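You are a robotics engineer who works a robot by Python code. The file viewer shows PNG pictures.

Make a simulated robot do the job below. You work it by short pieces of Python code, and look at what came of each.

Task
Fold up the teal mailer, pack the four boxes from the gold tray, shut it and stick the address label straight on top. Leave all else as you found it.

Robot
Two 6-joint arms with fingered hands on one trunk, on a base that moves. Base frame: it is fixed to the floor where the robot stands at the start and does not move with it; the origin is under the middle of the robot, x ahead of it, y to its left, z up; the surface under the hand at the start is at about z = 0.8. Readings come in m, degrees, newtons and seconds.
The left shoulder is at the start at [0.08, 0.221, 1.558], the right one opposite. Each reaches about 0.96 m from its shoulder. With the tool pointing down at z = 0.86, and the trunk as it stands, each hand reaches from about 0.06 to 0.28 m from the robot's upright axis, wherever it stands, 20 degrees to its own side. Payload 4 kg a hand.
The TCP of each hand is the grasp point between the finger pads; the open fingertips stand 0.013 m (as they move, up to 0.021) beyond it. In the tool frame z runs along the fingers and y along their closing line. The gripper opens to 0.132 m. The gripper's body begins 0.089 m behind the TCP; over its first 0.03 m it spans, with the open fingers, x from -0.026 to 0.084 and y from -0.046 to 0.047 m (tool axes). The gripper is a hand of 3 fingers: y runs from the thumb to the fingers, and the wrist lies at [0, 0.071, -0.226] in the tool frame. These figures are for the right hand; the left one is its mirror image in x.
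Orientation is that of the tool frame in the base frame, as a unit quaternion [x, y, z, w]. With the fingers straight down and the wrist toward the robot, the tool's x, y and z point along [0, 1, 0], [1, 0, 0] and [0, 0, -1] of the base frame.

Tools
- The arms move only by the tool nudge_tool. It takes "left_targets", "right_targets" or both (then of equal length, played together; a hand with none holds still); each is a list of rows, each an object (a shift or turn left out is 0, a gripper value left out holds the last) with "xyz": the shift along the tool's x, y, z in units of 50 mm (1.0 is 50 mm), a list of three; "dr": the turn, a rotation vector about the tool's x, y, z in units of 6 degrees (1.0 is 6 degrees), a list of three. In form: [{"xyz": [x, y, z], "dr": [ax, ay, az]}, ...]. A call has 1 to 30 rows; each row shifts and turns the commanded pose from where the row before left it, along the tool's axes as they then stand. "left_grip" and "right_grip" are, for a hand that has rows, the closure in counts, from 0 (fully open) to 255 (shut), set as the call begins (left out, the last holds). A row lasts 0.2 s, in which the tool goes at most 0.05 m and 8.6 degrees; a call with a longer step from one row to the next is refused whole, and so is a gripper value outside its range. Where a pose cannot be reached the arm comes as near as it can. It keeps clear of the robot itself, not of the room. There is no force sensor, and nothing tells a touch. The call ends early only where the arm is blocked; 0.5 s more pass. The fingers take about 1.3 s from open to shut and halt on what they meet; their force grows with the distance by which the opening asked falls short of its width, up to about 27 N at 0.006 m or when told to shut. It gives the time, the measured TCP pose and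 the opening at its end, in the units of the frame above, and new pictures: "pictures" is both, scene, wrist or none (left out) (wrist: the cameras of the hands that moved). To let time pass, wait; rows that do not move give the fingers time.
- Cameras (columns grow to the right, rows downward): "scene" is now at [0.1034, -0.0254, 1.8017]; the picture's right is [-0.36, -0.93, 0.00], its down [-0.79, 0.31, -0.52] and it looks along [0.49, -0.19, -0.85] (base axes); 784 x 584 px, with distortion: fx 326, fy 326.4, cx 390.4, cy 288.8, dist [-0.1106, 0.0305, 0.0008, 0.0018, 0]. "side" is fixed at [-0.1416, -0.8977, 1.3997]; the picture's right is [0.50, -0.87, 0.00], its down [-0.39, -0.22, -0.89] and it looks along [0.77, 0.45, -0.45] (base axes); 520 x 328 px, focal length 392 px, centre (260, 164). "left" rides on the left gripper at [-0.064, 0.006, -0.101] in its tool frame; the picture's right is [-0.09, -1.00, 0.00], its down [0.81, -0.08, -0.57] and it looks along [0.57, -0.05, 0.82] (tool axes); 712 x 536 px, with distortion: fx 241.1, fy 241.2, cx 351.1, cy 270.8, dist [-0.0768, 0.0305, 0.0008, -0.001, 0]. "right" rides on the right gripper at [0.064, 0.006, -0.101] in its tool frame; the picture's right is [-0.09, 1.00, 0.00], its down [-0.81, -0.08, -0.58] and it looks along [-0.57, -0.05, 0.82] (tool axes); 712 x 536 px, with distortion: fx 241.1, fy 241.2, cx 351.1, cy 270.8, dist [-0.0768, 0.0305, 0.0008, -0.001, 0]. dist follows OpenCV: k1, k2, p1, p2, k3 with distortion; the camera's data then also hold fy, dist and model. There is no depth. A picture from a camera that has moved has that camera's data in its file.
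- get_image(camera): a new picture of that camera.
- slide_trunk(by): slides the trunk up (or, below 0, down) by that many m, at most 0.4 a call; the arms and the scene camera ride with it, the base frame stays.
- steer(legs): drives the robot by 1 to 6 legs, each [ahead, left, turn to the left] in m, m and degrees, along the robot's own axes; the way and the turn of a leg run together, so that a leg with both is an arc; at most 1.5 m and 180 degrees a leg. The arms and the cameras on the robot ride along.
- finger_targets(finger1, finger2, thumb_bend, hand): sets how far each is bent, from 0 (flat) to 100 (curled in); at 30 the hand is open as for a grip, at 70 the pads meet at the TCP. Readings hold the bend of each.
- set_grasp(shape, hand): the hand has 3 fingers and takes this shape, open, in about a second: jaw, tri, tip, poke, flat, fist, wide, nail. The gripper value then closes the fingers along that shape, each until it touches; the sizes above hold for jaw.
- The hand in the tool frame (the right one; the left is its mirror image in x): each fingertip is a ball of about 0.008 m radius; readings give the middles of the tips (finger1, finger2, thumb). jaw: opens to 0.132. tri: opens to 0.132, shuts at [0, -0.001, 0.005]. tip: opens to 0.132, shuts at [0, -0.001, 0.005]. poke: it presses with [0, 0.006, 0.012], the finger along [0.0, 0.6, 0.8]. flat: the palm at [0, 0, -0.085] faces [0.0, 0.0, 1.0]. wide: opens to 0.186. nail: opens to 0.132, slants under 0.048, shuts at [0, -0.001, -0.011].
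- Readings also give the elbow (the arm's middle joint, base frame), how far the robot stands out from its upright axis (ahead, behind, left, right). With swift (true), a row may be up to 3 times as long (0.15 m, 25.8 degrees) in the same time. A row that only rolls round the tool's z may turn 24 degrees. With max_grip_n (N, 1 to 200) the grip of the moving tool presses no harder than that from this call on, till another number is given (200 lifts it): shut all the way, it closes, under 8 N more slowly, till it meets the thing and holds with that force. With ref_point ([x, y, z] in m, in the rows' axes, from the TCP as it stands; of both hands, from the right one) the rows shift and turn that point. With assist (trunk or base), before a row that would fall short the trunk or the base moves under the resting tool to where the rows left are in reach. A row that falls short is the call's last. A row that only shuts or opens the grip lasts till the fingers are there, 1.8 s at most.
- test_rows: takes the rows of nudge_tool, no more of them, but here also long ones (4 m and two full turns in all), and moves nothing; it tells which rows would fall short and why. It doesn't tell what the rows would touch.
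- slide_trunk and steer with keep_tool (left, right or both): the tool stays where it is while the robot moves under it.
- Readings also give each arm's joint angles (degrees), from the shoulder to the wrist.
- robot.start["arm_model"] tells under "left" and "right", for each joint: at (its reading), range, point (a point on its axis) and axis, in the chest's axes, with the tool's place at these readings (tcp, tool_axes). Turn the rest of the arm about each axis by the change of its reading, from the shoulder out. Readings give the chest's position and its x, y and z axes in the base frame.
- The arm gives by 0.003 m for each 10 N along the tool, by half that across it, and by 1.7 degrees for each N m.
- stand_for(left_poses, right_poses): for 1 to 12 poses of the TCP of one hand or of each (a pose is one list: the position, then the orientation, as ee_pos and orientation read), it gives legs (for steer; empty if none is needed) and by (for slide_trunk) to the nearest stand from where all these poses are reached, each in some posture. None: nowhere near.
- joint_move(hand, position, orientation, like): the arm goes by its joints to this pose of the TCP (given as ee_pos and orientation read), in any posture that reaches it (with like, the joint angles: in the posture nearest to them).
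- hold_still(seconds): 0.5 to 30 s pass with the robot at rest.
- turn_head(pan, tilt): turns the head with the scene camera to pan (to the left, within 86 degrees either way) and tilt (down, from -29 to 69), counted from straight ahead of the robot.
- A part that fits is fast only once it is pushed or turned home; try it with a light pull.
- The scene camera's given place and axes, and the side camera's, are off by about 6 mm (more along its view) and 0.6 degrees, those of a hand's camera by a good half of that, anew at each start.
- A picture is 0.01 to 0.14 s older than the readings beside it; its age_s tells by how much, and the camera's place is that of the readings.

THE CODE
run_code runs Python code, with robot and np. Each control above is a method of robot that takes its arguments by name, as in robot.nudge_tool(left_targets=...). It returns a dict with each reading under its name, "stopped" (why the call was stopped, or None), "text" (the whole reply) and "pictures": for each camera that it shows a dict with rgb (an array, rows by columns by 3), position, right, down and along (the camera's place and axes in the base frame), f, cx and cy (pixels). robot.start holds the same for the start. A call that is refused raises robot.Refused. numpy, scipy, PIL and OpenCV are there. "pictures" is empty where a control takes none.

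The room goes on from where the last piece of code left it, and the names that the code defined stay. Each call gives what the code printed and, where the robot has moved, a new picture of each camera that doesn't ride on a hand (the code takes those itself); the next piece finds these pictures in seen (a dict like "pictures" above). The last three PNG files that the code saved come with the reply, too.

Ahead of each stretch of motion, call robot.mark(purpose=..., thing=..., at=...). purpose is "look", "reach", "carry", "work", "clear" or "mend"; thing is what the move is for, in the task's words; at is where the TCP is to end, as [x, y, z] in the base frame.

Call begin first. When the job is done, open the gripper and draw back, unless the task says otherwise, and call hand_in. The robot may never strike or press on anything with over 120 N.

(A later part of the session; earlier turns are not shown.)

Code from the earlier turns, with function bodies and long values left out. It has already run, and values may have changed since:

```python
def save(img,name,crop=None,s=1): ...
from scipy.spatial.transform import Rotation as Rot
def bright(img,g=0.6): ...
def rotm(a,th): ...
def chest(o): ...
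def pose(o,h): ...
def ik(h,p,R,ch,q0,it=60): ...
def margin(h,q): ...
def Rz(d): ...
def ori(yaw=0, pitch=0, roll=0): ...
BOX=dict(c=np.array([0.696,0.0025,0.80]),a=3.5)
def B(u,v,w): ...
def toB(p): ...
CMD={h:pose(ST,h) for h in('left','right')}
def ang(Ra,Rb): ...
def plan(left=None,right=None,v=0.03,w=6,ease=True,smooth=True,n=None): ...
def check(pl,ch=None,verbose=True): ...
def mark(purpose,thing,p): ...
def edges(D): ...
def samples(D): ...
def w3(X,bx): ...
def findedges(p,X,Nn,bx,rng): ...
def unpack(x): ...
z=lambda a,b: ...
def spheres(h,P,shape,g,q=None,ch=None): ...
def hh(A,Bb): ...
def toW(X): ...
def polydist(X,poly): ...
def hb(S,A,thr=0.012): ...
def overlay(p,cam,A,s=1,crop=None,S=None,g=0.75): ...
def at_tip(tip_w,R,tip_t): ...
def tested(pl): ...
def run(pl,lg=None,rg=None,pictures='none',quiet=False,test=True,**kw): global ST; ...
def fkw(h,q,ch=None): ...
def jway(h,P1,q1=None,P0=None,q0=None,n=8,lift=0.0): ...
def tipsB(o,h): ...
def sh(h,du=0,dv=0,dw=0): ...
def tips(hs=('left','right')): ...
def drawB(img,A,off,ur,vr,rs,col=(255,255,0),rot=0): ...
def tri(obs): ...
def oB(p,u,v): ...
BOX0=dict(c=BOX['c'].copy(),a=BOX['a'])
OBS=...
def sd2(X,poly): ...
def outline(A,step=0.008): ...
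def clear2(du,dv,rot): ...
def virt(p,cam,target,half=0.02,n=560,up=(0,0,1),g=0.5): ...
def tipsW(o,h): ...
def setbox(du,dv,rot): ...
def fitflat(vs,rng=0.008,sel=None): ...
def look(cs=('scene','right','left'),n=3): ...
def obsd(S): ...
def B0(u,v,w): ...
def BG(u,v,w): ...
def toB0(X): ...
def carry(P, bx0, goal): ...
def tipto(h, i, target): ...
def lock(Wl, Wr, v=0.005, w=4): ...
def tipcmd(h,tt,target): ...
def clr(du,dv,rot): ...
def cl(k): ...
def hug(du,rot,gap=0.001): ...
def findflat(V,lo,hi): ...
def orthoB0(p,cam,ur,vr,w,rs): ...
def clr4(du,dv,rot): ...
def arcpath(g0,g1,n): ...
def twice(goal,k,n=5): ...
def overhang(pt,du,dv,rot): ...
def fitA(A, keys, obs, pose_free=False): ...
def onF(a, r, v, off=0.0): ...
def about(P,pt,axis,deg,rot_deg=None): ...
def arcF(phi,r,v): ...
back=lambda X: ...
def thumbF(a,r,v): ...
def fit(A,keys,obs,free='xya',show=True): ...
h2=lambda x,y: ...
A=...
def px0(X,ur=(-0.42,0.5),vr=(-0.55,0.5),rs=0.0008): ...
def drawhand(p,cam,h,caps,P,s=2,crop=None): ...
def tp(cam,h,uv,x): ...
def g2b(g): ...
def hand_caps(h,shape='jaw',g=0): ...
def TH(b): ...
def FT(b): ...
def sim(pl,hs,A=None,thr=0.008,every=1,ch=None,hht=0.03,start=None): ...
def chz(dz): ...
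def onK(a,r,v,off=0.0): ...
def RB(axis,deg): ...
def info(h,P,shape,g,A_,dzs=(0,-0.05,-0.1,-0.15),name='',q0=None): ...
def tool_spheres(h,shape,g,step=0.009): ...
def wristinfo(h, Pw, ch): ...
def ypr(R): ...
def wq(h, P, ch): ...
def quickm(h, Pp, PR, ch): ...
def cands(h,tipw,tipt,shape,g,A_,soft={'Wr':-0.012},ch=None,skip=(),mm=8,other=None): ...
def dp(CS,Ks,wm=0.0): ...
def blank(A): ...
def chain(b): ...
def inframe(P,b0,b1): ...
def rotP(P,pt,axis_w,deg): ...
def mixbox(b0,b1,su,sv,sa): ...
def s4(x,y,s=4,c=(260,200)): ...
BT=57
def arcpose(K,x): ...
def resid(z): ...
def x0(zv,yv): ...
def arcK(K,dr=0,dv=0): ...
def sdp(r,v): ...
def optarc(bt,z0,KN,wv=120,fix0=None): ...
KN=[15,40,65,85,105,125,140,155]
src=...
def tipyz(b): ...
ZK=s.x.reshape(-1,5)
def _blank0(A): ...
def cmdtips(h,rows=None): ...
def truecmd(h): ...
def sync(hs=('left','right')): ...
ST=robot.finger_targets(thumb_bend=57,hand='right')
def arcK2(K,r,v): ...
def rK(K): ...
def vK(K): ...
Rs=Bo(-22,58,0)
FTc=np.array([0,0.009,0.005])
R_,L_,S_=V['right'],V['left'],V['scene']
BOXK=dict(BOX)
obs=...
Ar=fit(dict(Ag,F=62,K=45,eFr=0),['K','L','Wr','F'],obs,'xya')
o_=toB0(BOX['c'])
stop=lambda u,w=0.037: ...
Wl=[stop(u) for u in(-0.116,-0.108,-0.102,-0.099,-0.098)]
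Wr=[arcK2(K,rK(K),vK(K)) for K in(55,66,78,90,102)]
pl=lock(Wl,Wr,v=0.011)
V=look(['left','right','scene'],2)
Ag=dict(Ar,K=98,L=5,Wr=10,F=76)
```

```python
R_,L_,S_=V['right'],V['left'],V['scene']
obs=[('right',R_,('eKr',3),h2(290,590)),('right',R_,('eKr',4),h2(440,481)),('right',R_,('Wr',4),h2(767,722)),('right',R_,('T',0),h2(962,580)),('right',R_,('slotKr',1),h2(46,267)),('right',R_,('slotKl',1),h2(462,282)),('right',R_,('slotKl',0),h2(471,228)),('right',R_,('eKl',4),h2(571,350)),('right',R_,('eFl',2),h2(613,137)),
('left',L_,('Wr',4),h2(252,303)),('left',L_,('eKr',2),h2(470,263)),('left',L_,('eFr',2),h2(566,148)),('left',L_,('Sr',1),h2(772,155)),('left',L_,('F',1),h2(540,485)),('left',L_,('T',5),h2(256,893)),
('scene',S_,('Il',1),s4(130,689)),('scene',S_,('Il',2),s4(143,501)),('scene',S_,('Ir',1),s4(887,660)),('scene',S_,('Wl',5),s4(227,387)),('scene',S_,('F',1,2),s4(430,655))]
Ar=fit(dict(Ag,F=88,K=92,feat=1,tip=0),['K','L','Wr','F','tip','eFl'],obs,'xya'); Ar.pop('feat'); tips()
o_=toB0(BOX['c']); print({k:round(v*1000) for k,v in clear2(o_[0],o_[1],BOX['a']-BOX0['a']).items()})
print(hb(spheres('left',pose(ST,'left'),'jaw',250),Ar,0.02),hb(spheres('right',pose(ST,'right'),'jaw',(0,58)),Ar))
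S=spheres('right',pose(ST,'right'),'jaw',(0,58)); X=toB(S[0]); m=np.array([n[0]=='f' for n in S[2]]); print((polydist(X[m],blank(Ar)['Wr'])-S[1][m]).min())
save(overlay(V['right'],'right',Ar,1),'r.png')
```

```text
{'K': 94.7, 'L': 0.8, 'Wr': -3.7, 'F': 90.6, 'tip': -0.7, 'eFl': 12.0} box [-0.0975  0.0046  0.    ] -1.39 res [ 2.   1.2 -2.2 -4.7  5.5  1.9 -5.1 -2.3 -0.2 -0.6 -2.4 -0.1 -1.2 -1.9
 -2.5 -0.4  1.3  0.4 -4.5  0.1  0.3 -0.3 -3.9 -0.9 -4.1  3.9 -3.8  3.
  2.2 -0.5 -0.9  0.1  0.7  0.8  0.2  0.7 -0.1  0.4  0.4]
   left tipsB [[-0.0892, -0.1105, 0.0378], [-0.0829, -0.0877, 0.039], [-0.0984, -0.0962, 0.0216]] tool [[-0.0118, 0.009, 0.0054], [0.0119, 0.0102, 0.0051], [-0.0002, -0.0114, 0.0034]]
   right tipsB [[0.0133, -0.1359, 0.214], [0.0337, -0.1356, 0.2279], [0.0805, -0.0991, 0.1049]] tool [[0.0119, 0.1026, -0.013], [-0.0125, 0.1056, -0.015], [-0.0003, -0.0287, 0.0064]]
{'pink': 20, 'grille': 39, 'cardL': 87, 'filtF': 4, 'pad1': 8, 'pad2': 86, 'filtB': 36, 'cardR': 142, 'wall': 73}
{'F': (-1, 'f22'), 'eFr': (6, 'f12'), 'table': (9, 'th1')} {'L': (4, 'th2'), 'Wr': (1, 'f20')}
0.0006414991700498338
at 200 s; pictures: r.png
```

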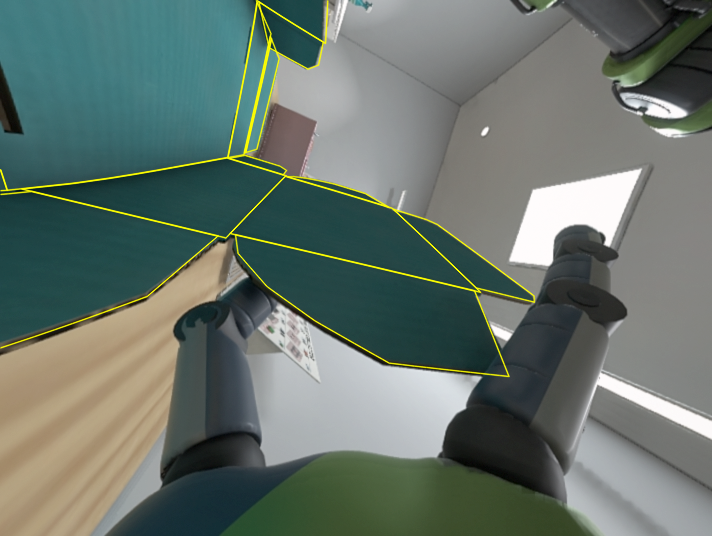

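```python
BOX['c']=B(0.006,0,0)
p,R=CMD['right']; xr=Rot.from_matrix(Rz(-BOX['a'])@R@ori(90,60,0).T).as_rotvec()
KN2=[98,108,120,132,145,158]
src2=src.replace("(x[:,3]-np.where(Kd<130,0.094,0.086))*np.where(Kd<130,40,100),(x[:,4]+0.105)*np.where(Kd<130,wv*0.3,wv*0.6)","(x[:,3]-np.interp(Kd,[98,130,158],[0.104,0.099,0.094]))*400,(x[:,4]+0.101)*500").replace("def optarc(","def optarc2(").replace("np.where(isth,0.0,0.004)","np.where(isth,0.0,0.007)")
exec(src2)
z0=np.array([np.r_[Rot.from_matrix(rotm((1,0,0),np.radians(8))@Rot.from_rotvec([np.interp(K,KN,ZK[:,j]) for j in range(3)]).as_matrix()).as_rotvec(),0.1,-0.101] for K in KN2])
s,res_=optarc2(58,z0,KN2,fix0=xr,bf=0); ZK2=s.x.reshape(-1,5); print(s.cost)
Kd,x,Rr,pf,pn,m,edge,wm=res_(s.x,True)
for i in range(0,len(Kd),3): print('  ',Kd[i],Rr[i][:,2].round(2),Rr[i][:,1].round(2),x[i,3:].round(3),round(pf[max(0,i-2):i+2].max()*1000,1),pn[i],int(m[i]),round(edge[i]*1000),round(wm[i],3))
TT=np.array([-0.0003,-0.0293,0.006])
def arcK3(K): return arcpose(K,np.array([np.interp(K,KN2,ZK2[:,j]) for j in range(5)]))
print(ang(arcK3(100)[1],R),toB(arcK3(100)[0])-toB(p))
Pl=sh('left',0.006,0,0); SL=spheres('left',Pl,'jaw',250,ST['left_joint angles']); q=np.array(ST['right_joint angles'])
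for K in(100,110,120,130,140,150,158):
    P=arcK3(K); q,e=ik('right',*P,chest(ST),q,100); S=spheres('right',P,'jaw',(0,BT),q)
    print(K,hb(S,dict(A,K=K,F=88),0.008),obsd(S),hh(S,SL),'| L',{k:v for k,v in hb(SL,dict(A,K=K-3,L=6),0.02).items() if k in('T','L','Wr')},int(margin('right',q)))
```

```text
26.80875702486789
   98.0 [-0.15  0.98  0.15] [-0.53 -0.21  0.82] [ 0.103 -0.1  ] 0.0 f20 29 -28 0.033
   105.5 [-0.16  0.95  0.26] [-0.57 -0.3   0.77] [ 0.105 -0.103] 0.0 f10 21 -29 0.017
   113.0 [-0.22  0.94  0.26] [-0.52 -0.34  0.79] [ 0.105 -0.103] 1.8 f21 17 -29 0.013
   120.5 [-0.29  0.93  0.23] [-0.43 -0.34  0.84] [ 0.104 -0.103] 2.1 f10 16 -28 0.013
   128.0 [-0.32  0.93  0.16] [-0.51 -0.31  0.8 ] [ 0.1   -0.102] 0.1 f10 22 -25 0.012
   135.5 [-0.35  0.93  0.11] [-0.58 -0.31  0.76] [ 0.098 -0.101] 0.0 f10 23 -23 0.01
   143.0 [-0.4   0.92  0.06] [-0.63 -0.32  0.71] [ 0.097 -0.101] 0.0 f10 24 -22 0.006
   150.5 [-0.43  0.9  -0.03] [-0.67 -0.29  0.68] [ 0.095 -0.101] 0.0 f10 25 -21 0.006
   158.0 [-0.44  0.89 -0.13] [-0.71 -0.26  0.65] [ 0.094 -0.101] 0.1 th1 27 -20 0.004
10.019987657743597 [-0.00610854 -0.0045254  -0.00350636]
100 {'L': (2, 'th2'), 'Wr': (3, 'th2')} {} (0.0889, 'fore', 'wrist') | L {} 22
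110 {'L': (2, 'th2'), 'eKr': (8, 'th0'), 'Wr': (2, 'th2')} {} (0.0974, 'fore', 'wrist') | L {} 15
120 {'K': (6, 'th1'), 'L': (2, 'th2'), 'eKr': (4, 'th0'), 'Wr': (2, 'th1')} {} (0.1043, 'fore', 'wrist') | L {} 18
130 {'K': (4, 'th1'), 'L': (2, 'th2'), 'eKr': (3, 'th1'), 'Wr': (2, 'th1')} {} (0.0907, 'fore', 'wrist') | L {} 13
140 {'K': (3, 'th1'), 'L': (2, 'th2'), 'eKr': (2, 'th1'), 'Wr': (2, 'th2')} {} (0.078, 'f12', 'f10') | L {} 6
150 {'K': (3, 'th1'), 'L': (2, 'th2'), 'eKr': (2, 'th1'), 'Wr': (2, 'th2')} {} (0.0588, 'f12', 'f10') | L {'L': (0, 'f20'), 'T': (-3, 'palm'), 'Wr': (3, 'f10')} 0
158 {'K': (3, 'th1'), 'L': (2, 'th2'), 'eKr': (2, 'th1'), 'Wr': (2, 'th2')} {} (0.0447, 'f12', 'f10') | L {'L': (-10, 'f21'), 'T': (-27, 'palm'), 'Wr': (-9, 'f11')} 0
at 200 s; pictures: none, as the robot has not moved
```

```python
def arcK3(K):
    x=np.array([np.interp(K,KN2,ZK2[:,j]) for j in range(5)]); s=np.clip((K-121)/22,0,1)
    x[:3]=x[:3]*(1-s)+s*np.array([np.interp(K,KN,ZK[:,j]) for j in range(3)]); return arcpose(K,x)
q=np.array(ST['right_joint angles'])
for K in(100,106,112,118,124,130,136,143,150,158):
    P=arcK3(K); q,e=ik('right',*P,chest(ST),q,100); S=spheres('right',P,'jaw',(0,BT),q)
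    X=toB(S[0]); m=np.array([n[0]=='f' and n!='fore' for n in S[2]])
    print(K,hb(S,dict(A,K=K,F=88),0.003),'fing',round((polydist(X[m],blank(dict(A,K=K))['Wr'])-S[1][m]).min()*1000),obsd(S),hh(S,SL),q.round(0))
```

```text
100 {'L': (2, 'th2')} fing 9 {} (0.0889, 'fore', 'wrist') [  17.   15.    0.   53.   67.  -86. -149.]
106 {'L': (2, 'th2'), 'Wr': (3, 'th2')} fing 11 {} (0.0942, 'fore', 'wrist') [  18.   16.    0.   47.   72.  -88. -155.]
112 {'L': (2, 'th2'), 'Wr': (2, 'th2')} fing 8 {} (0.0984, 'fore', 'wrist') [  18.   17.    0.   45.   70.  -90. -156.]
118 {'L': (2, 'th2'), 'Wr': (2, 'th2')} fing 8 {} (0.1025, 'fore', 'wrist') [  18.   19.    0.   44.   66.  -93. -153.]
124 {'L': (2, 'th2'), 'Wr': (2, 'th1')} fing 9 {} (0.0921, 'fore', 'wrist') [  17.   16.    0.   50.   63.  -93. -153.]
130 {'L': (2, 'th2'), 'eKr': (3, 'th0'), 'Wr': (1, 'th1')} fing 12 {} (0.0784, 'fore', 'wrist') [  17.   11.    0.   60.   60.  -90. -151.]
136 {'L': (2, 'th2'), 'eKr': (2, 'th0'), 'Wr': (1, 'th1')} fing 23 {} (0.0711, 'fore', 'wrist') [  17.    7.    0.   68.   56.  -88. -148.]
143 {'L': (2, 'th2'), 'eKr': (3, 'th0'), 'Wr': (0, 'th1')} fing 38 {} (0.0665, 'fore', 'wrist') [  16.    2.    0.   78.   49.  -86. -143.]
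150 {'L': (2, 'th2'), 'Wr': (0, 'th1')} fing 49 {} (0.0623, 'f12', 'f10') [  15.    1.    0.   80.   46.  -85. -144.]
158 {'L': (2, 'th2'), 'eKr': (3, 'th1'), 'Wr': (0, 'th1')} fing 59 {} (0.0473, 'f12', 'f10') [  14.   -0.    0.   80.   44.  -83. -145.]
at 200 s; pictures: none, as the robot has not moved
```

```python
Wr=[arcK3(K) for K in(101,107,113,119,125,131)]
Wl=[sh('left',0.004,0,0)]+[sh('left',0.008,0,0)]*5
pl=lock(Wl,Wr,v=0.011,w=4)
mark('work','teal mailer: crease the back wall',Wr[-1][0])
run(pl); tips()
V=look(['left','right','scene'],2); Ag=dict(Ar,K=127,L=6,Wr=8,F=88,tip=0)
save(overlay(V['right'],'right',Ag,2),'r.png'); save(overlay(V['left'],'left',Ag,2),'l.png'); save(overlay(V['scene'],'scene',Ag,4,crop=(260,200,540,420)),'s.png')
```

```text
left box [-0.0929 -0.0958  0.0333] err mm [0.4 0.9 1.2] deg 0.2 w 0.0024 bend [69.0, 69.0, 69.0]
right box [ 0.0051 -0.1132  0.1044] err mm [-0.5 -0.9 -0.2] deg 0.3 w 0.1188 bend [1.0, 0.0, 60.0]
   left tipsB [[-0.0867, -0.1096, 0.038], [-0.0798, -0.0867, 0.0388], [-0.0959, -0.0952, 0.0218]] tool [[-0.0118, 0.009, 0.0054], [0.0121, 0.0102, 0.0059], [-0.0002, -0.0114, 0.0034]]
   right tipsB [[-0.055, -0.1483, 0.1818], [-0.0367, -0.1438, 0.1958], [0.0196, -0.1025, 0.0807]] tool [[0.0119, 0.1026, -0.013], [-0.0116, 0.1037, -0.0126], [-0.0005, -0.0293, 0.005]]
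at 204 s; pictures: scene, side, r.png, l.png, s.png
```

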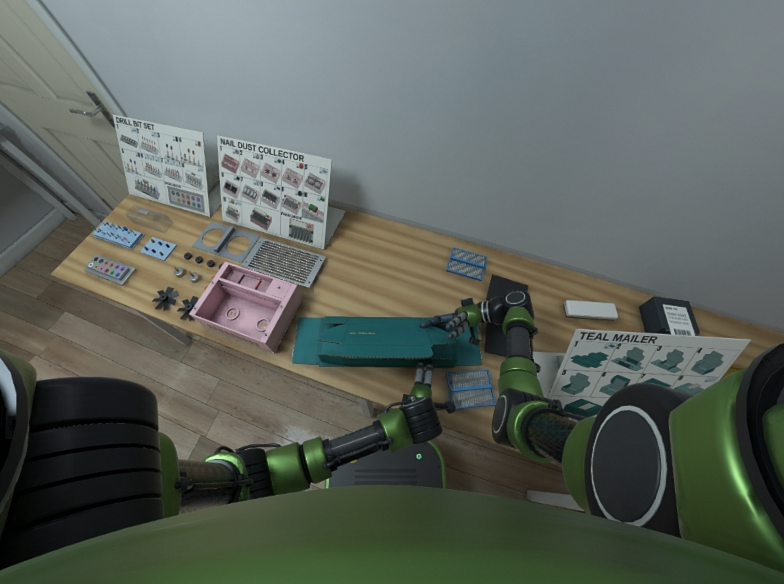

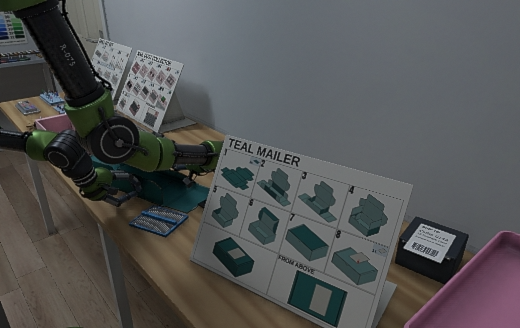

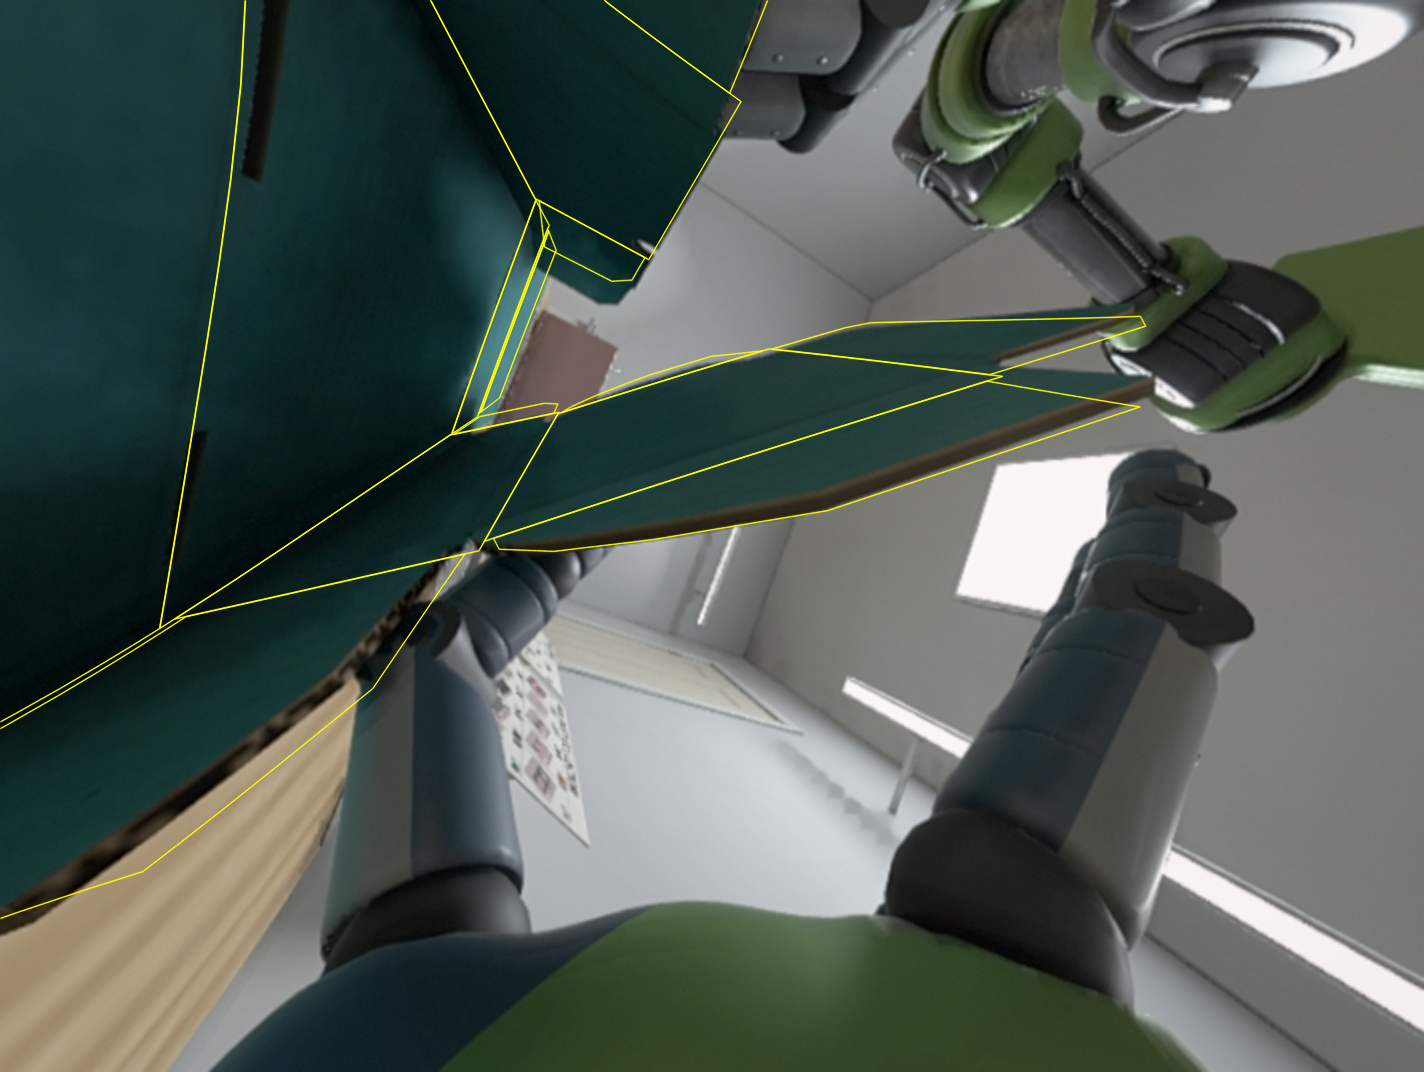

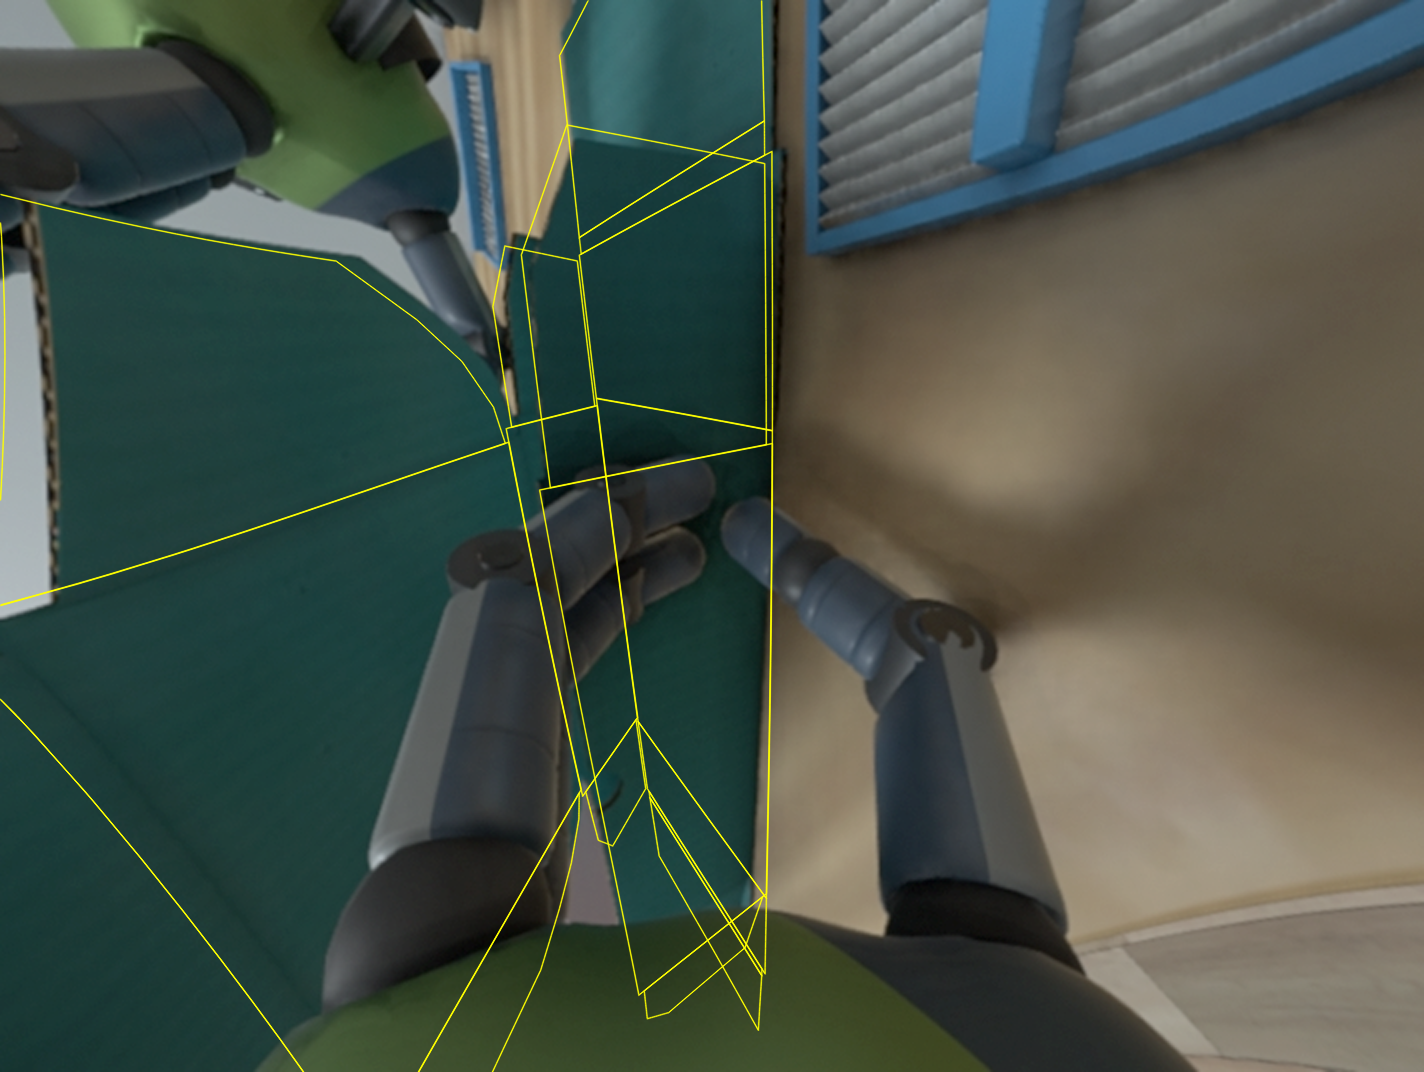

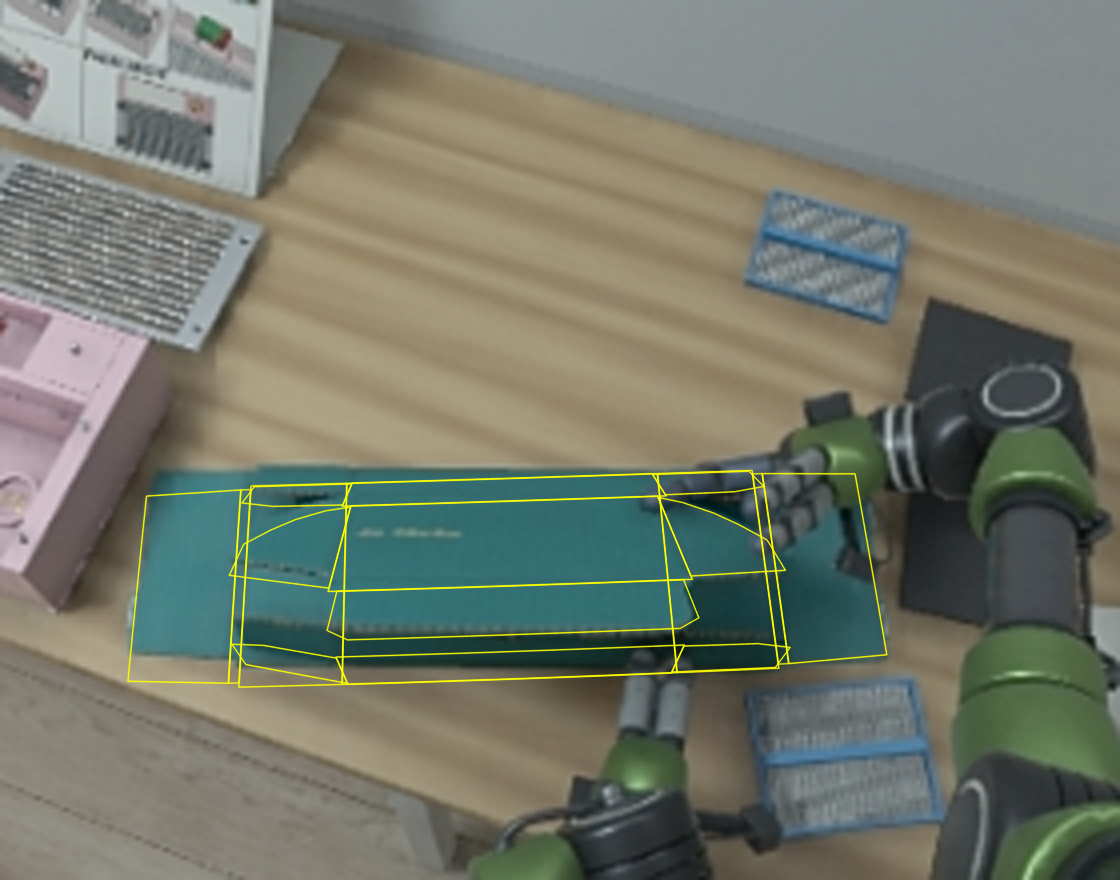

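```python
piv=B(-0.03,-0.1,0); BOX['c']=piv+Rz(-2.2)@(BOX['c']-piv); BOX['a']-=2.2
def arcK4(K):
    P=arcK3(K); return (P[0]+Rz(BOX['a'])@[0,0.005*np.clip((K-131)/12,0,1),0],P[1])
Wr=[arcK4(K) for K in(138,145,152,159)]
pl=plan(right=Wr,v=0.009,w=4); check(pl)
mark('work','teal mailer: crease the back wall',Wr[-1][0])
run(pl); tips()
V=look(['left','right','scene','side'],2); Ag=dict(Ar,K=155,L=0,Wr=6,F=88,tip=0)
save(overlay(V['right'],'right',Ag,2),'r.png'); save(overlay(V['side'],'side',Ag,5,crop=(40,100,240,230)),'d.png'); save(overlay(V['scene'],'scene',Ag,4,crop=(260,200,540,420)),'s.png')
```

```text
right rows 8 min margin 23 max err 0.0001 max joint step 5 end q [  14.   -1.    0.   81.   44.  -81. -143.]
right box [-0.0117 -0.0994  0.0815] err mm [11.2 -0.3 13.1] deg 2.9 w 0.1072 bend [1.0, 0.0, 64.0]
   left tipsB [[-0.0878, -0.1119, 0.0373], [-0.0835, -0.0885, 0.0366], [-0.0975, -0.098, 0.021]] tool [[-0.0118, 0.009, 0.0054], [0.012, 0.008, 0.0052], [-0.0002, -0.0114, 0.0034]]
   right tipsB [[-0.0802, -0.1048, 0.1596], [-0.0629, -0.0965, 0.1732], [-0.002, -0.099, 0.0674]] tool [[0.0119, 0.1026, -0.013], [-0.0116, 0.1037, -0.0126], [0.0001, -0.0169, 0.0024]]
at 206 s; pictures: scene, side, r.png, d.png, s.png
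```

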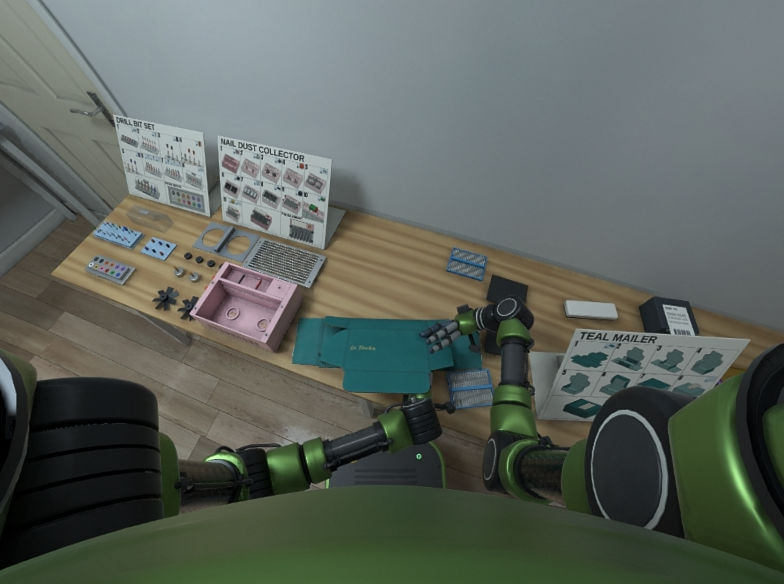

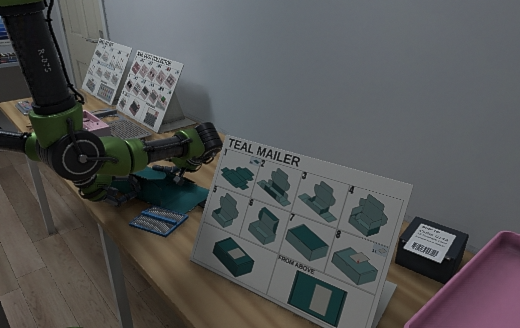

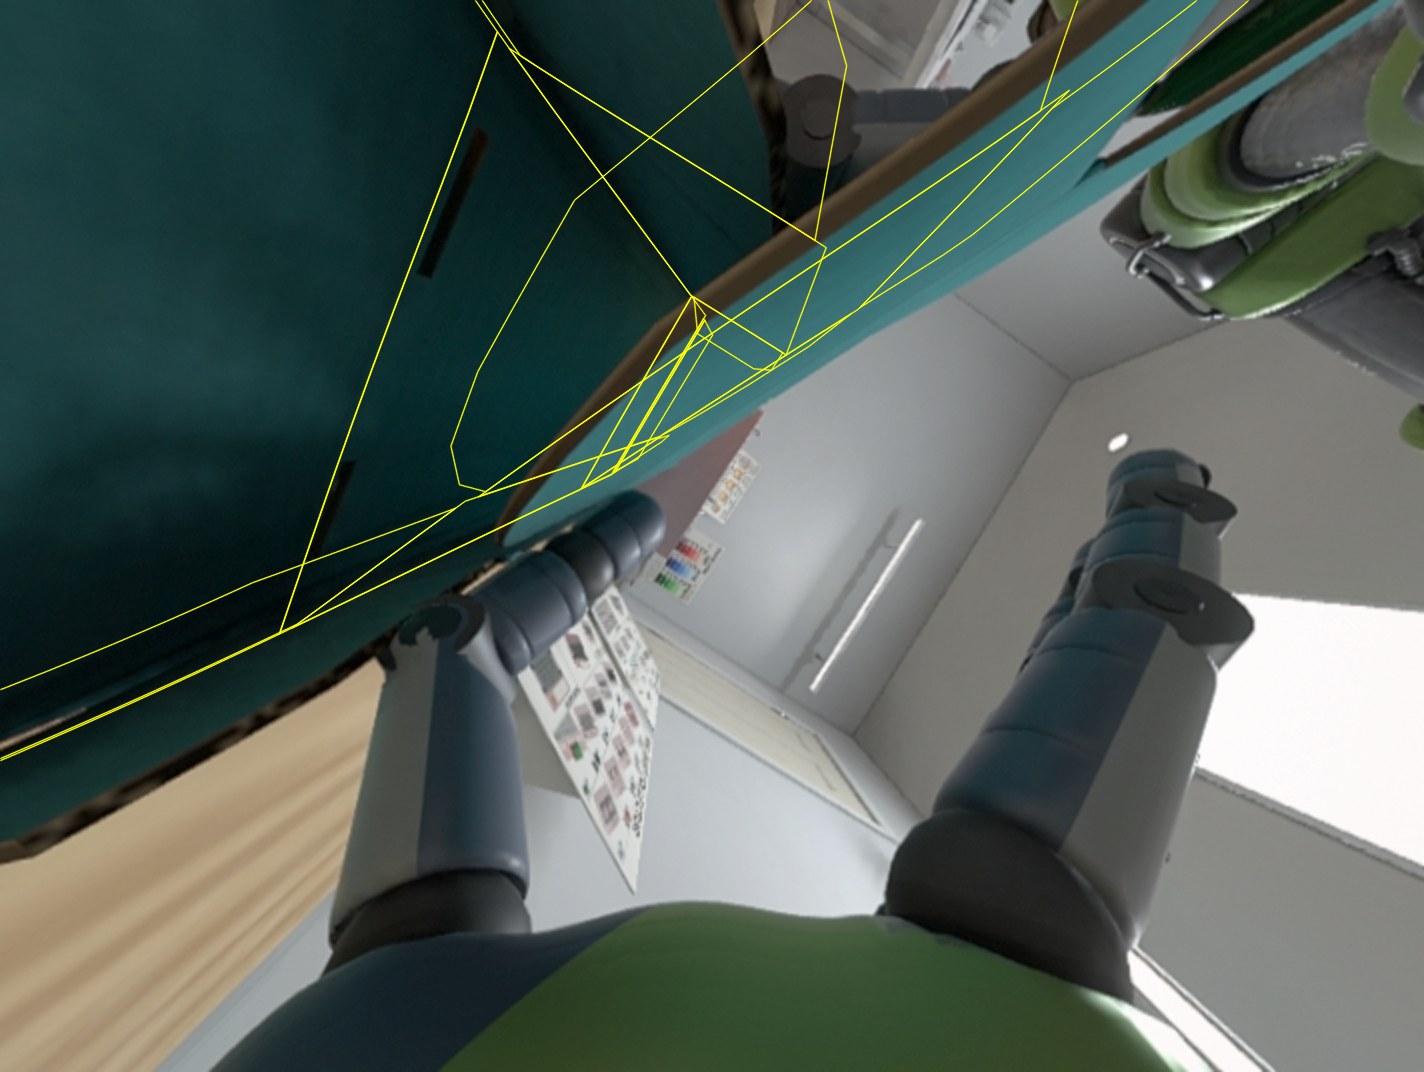

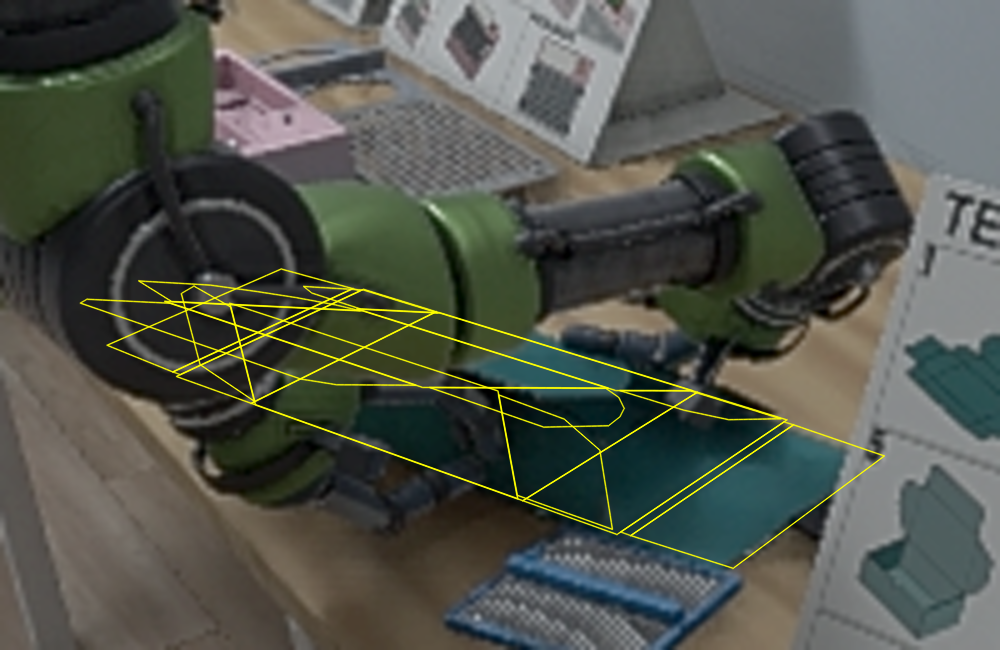

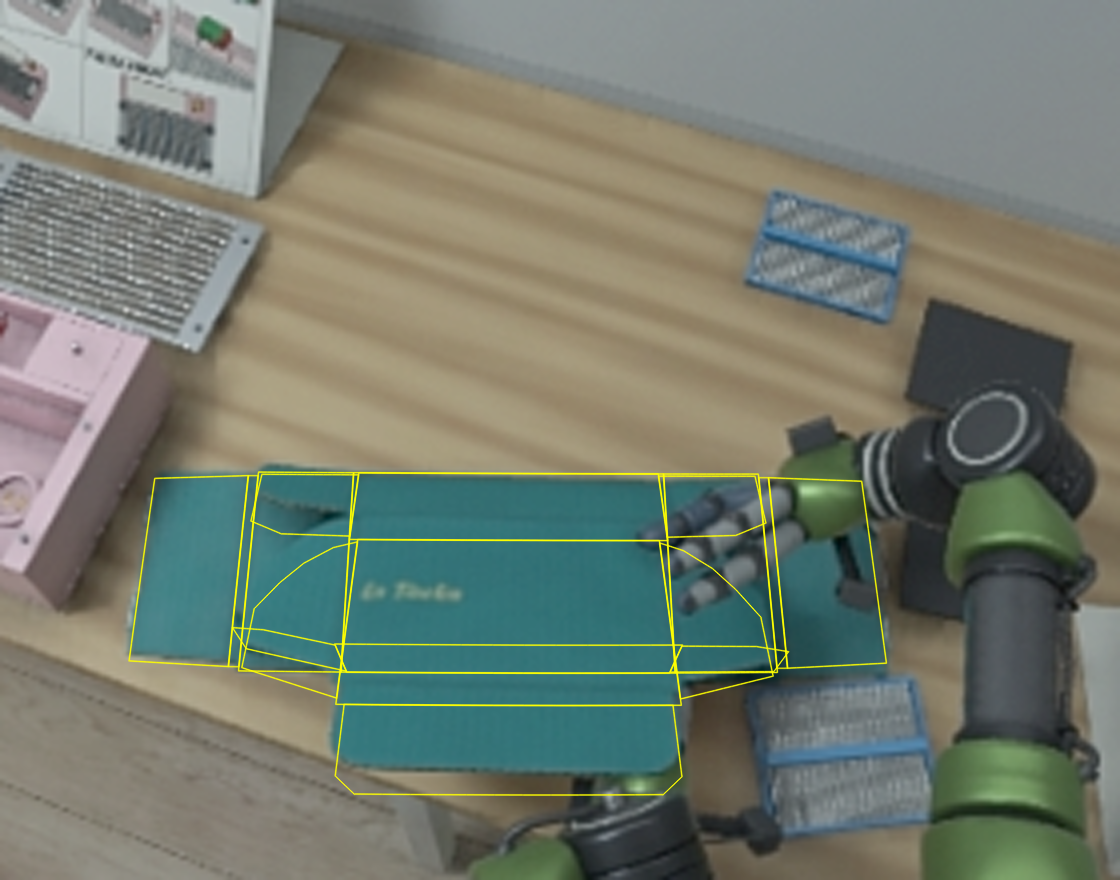

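```python
V0=V; T0=tipsB(ST,'right').copy()
Wr=[arcK4(K) for K in(150,142,137)]
mark('clear','teal mailer: ease off the back wall',Wr[-1][0])
run(plan(right=Wr,v=0.015,w=4,ease=False)); tips()
V=look(['left','right','scene','side'],2); Ag=dict(Ar,K=133,L=8,Wr=6,F=88,tip=0)
save(overlay(V['right'],'right',Ag,2),'r.png'); save(overlay(V0['left'],'left',dict(Ag,K=138,L=18),2),'l.png'); save(overlay(V['scene'],'scene',Ag,4,crop=(260,200,540,420)),'s.png')
```

```text
right box [-0.0035 -0.1068  0.0979] err mm [-1.2  0.2 -0.3] deg 0.4 w 0.1184 bend [1.0, 0.0, 60.0]
   left tipsB [[-0.0869, -0.1112, 0.0372], [-0.0808, -0.0885, 0.0387], [-0.0967, -0.0973, 0.021]] tool [[-0.0118, 0.009, 0.0054], [0.0117, 0.0109, 0.0056], [-0.0002, -0.0114, 0.0034]]
   right tipsB [[-0.0659, -0.1315, 0.1775], [-0.0476, -0.1261, 0.1913], [0.0106, -0.0987, 0.0736]] tool [[0.0119, 0.1026, -0.013], [-0.0116, 0.1037, -0.0126], [0.0002, -0.0287, 0.0057]]
at 208 s; pictures: scene, side, r.png, l.png, s.png
```

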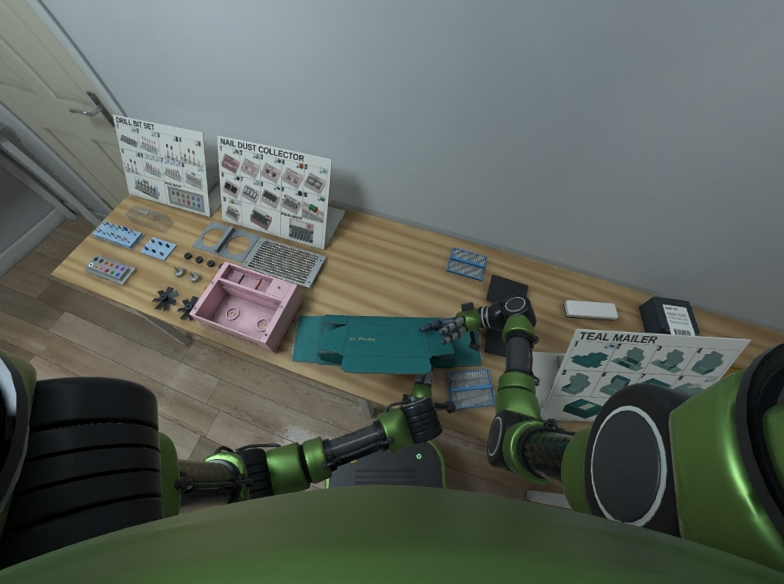

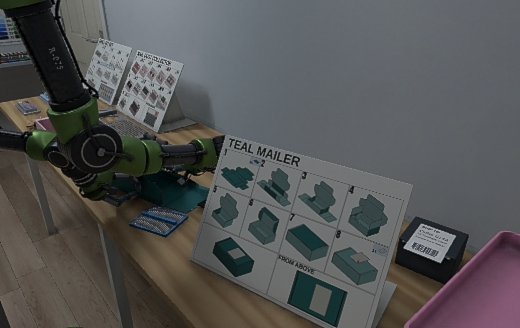

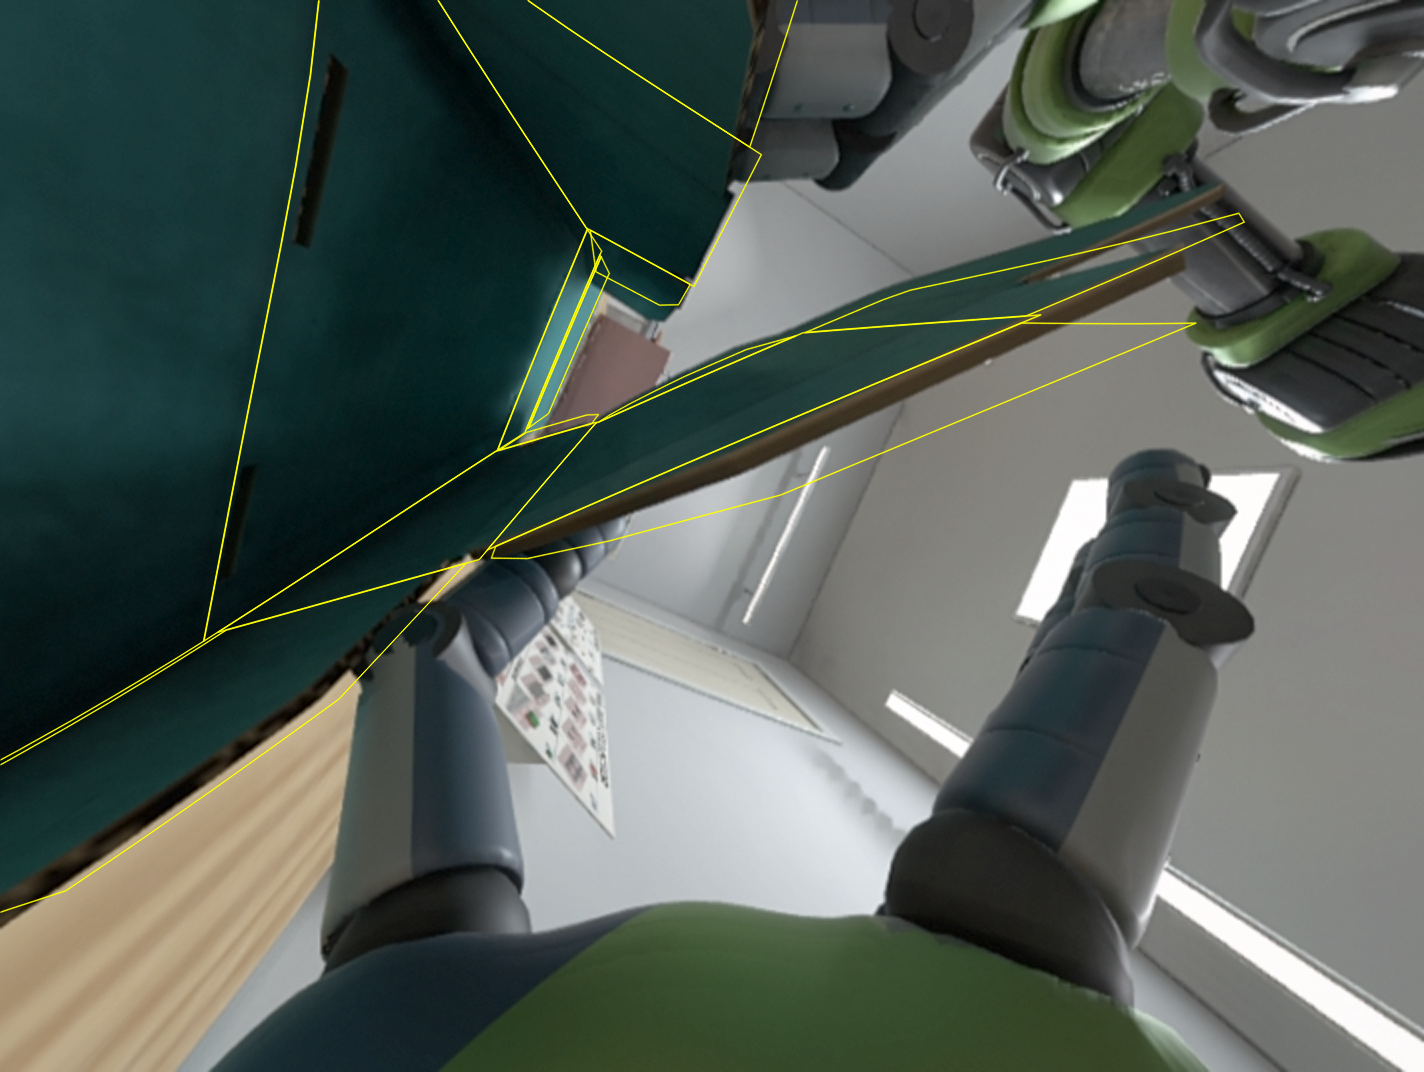

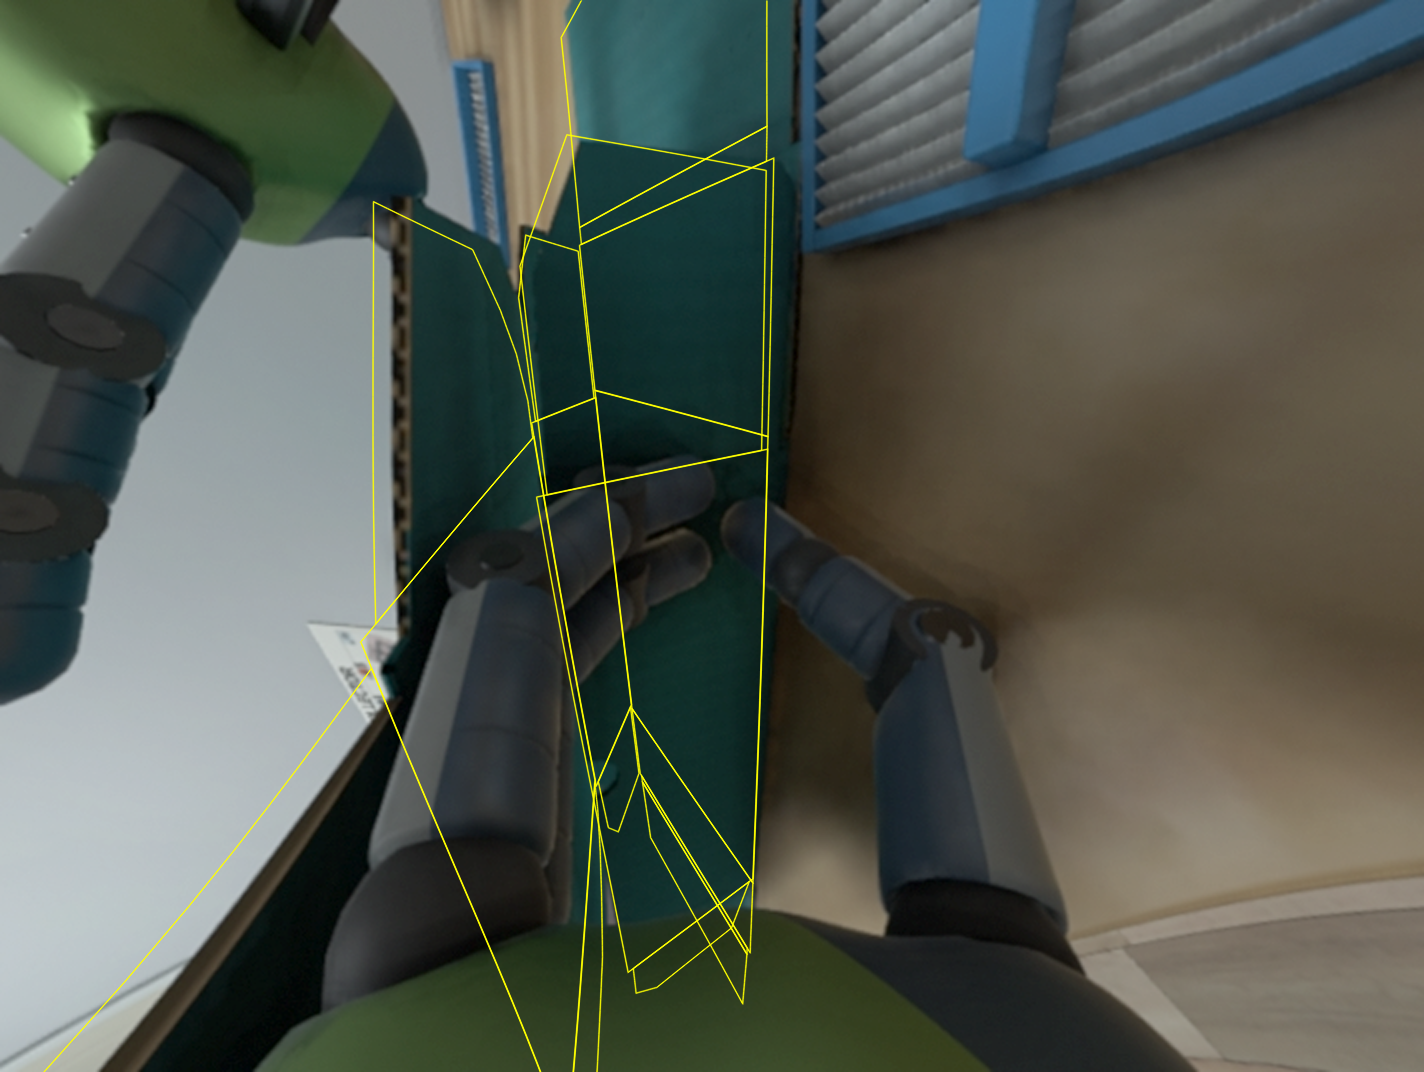

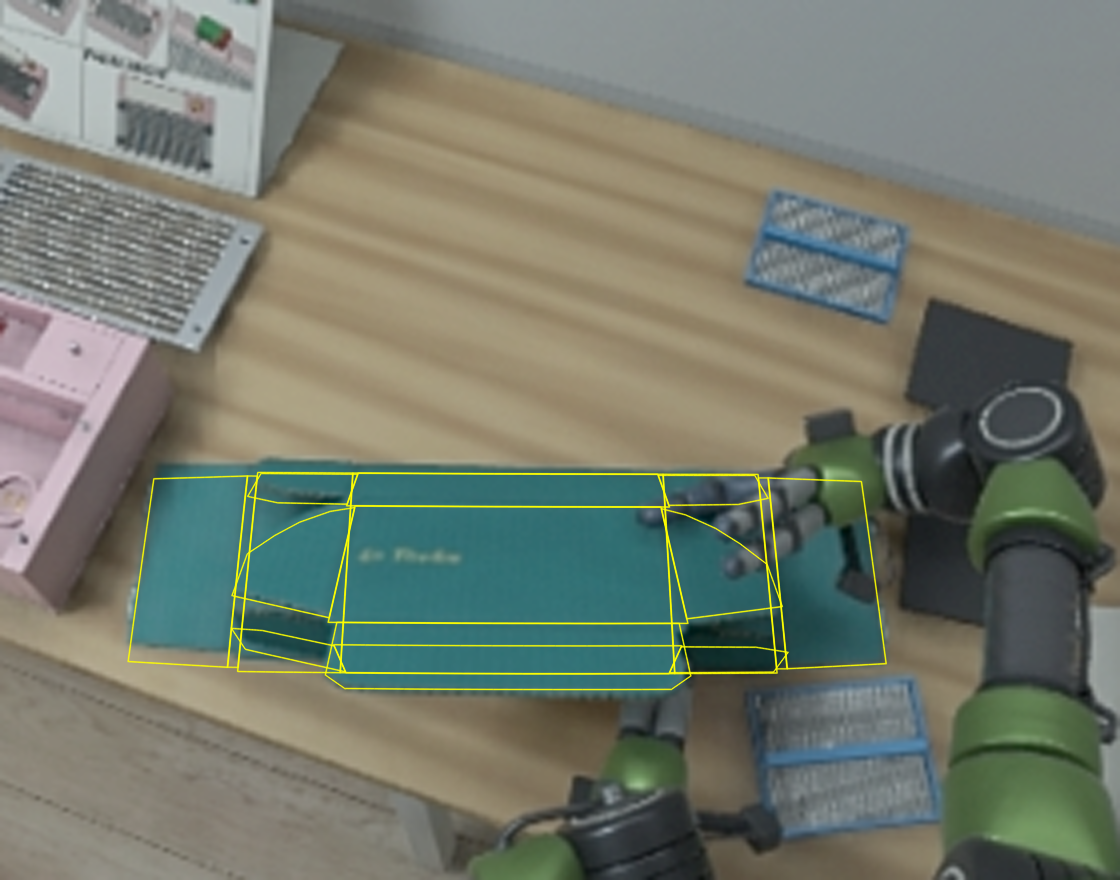

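```python
import inspect
print(A,Ar,Ag,BOX,OBS)
pics=look(('scene','side','left','right'))
save(bright(pics['scene']['rgb'],0.75),'a.png',(200,130,600,450),4)
save(bright(pics['side']['rgb'],0.75),'b.png',None,3)
save(np.hstack([bright(pics['left']['rgb'],0.75),bright(pics['right']['rgb'],0.75)]),'c.png',None,1.2)
```

```text
{'F': 66.5, 'eFl': np.float64(11.170403814321407), 'eFr': np.float64(0.2793604621219644)} {'F': np.float64(90.58435310534118), 'eFl': np.float64(12.027519368736739), 'eFr': 0, 'K': np.float64(94.71671889672827), 'Wr': np.float64(-3.715162170032638), 'L': np.float64(0.8191575685236573), 'tip': np.float64(-0.7213993223959373)} {'F': 88, 'eFl': np.float64(12.027519368736739), 'eFr': 0, 'K': 133, 'Wr': 6, 'L': 8, 'tip': 0} {'c': array([ 0.61297816, -0.00268442,  0.80374601]), 'a': np.float64(0.10905132513679394)} {'pink': ([(0.072, 0.256), (-0.102, 0.326), (-0.01, 0.55), (0.165, 0.48)], 0.095), 'grille': ([(0.11, 0.237), (0.232, 0.19), (0.33, 0.43), (0.2, 0.47)], 0.015), 'cardL': ([(0.26, 0.198), (0.41, 0.13), (0.53, 0.42), (0.38, 0.5)], 0.25), 'filtF': ([(-0.187, -0.161), (-0.187, -0.282), (-0.286, -0.282), (-0.286, -0.162)], 0.012), 'pad1': ([(-0.01, -0.32), (-0.05, -0.416), (-0.165, -0.368), (-0.127, -0.272)], 0.006), 'pad2': ([(0.125, -0.36), (0.035, -0.318), (-0.015, -0.425), (0.08, -0.47)], 0.006), 'filtB': ([(0.15, -0.208), (0.245, -0.248), (0.2, -0.357), (0.105, -0.32)], 0.012), 'cardR': ([(-0.143, -0.41), (-0.335, -0.385), (-0.38, -0.75), (-0.19, -0.77)], 0.25), 'wall': ([(0.57, 0.45), (0.2, -0.45), (0.4, -0.55), (0.8, 0.35)], 2)}
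at 208 s; pictures: a.png, b.png, c.png
```

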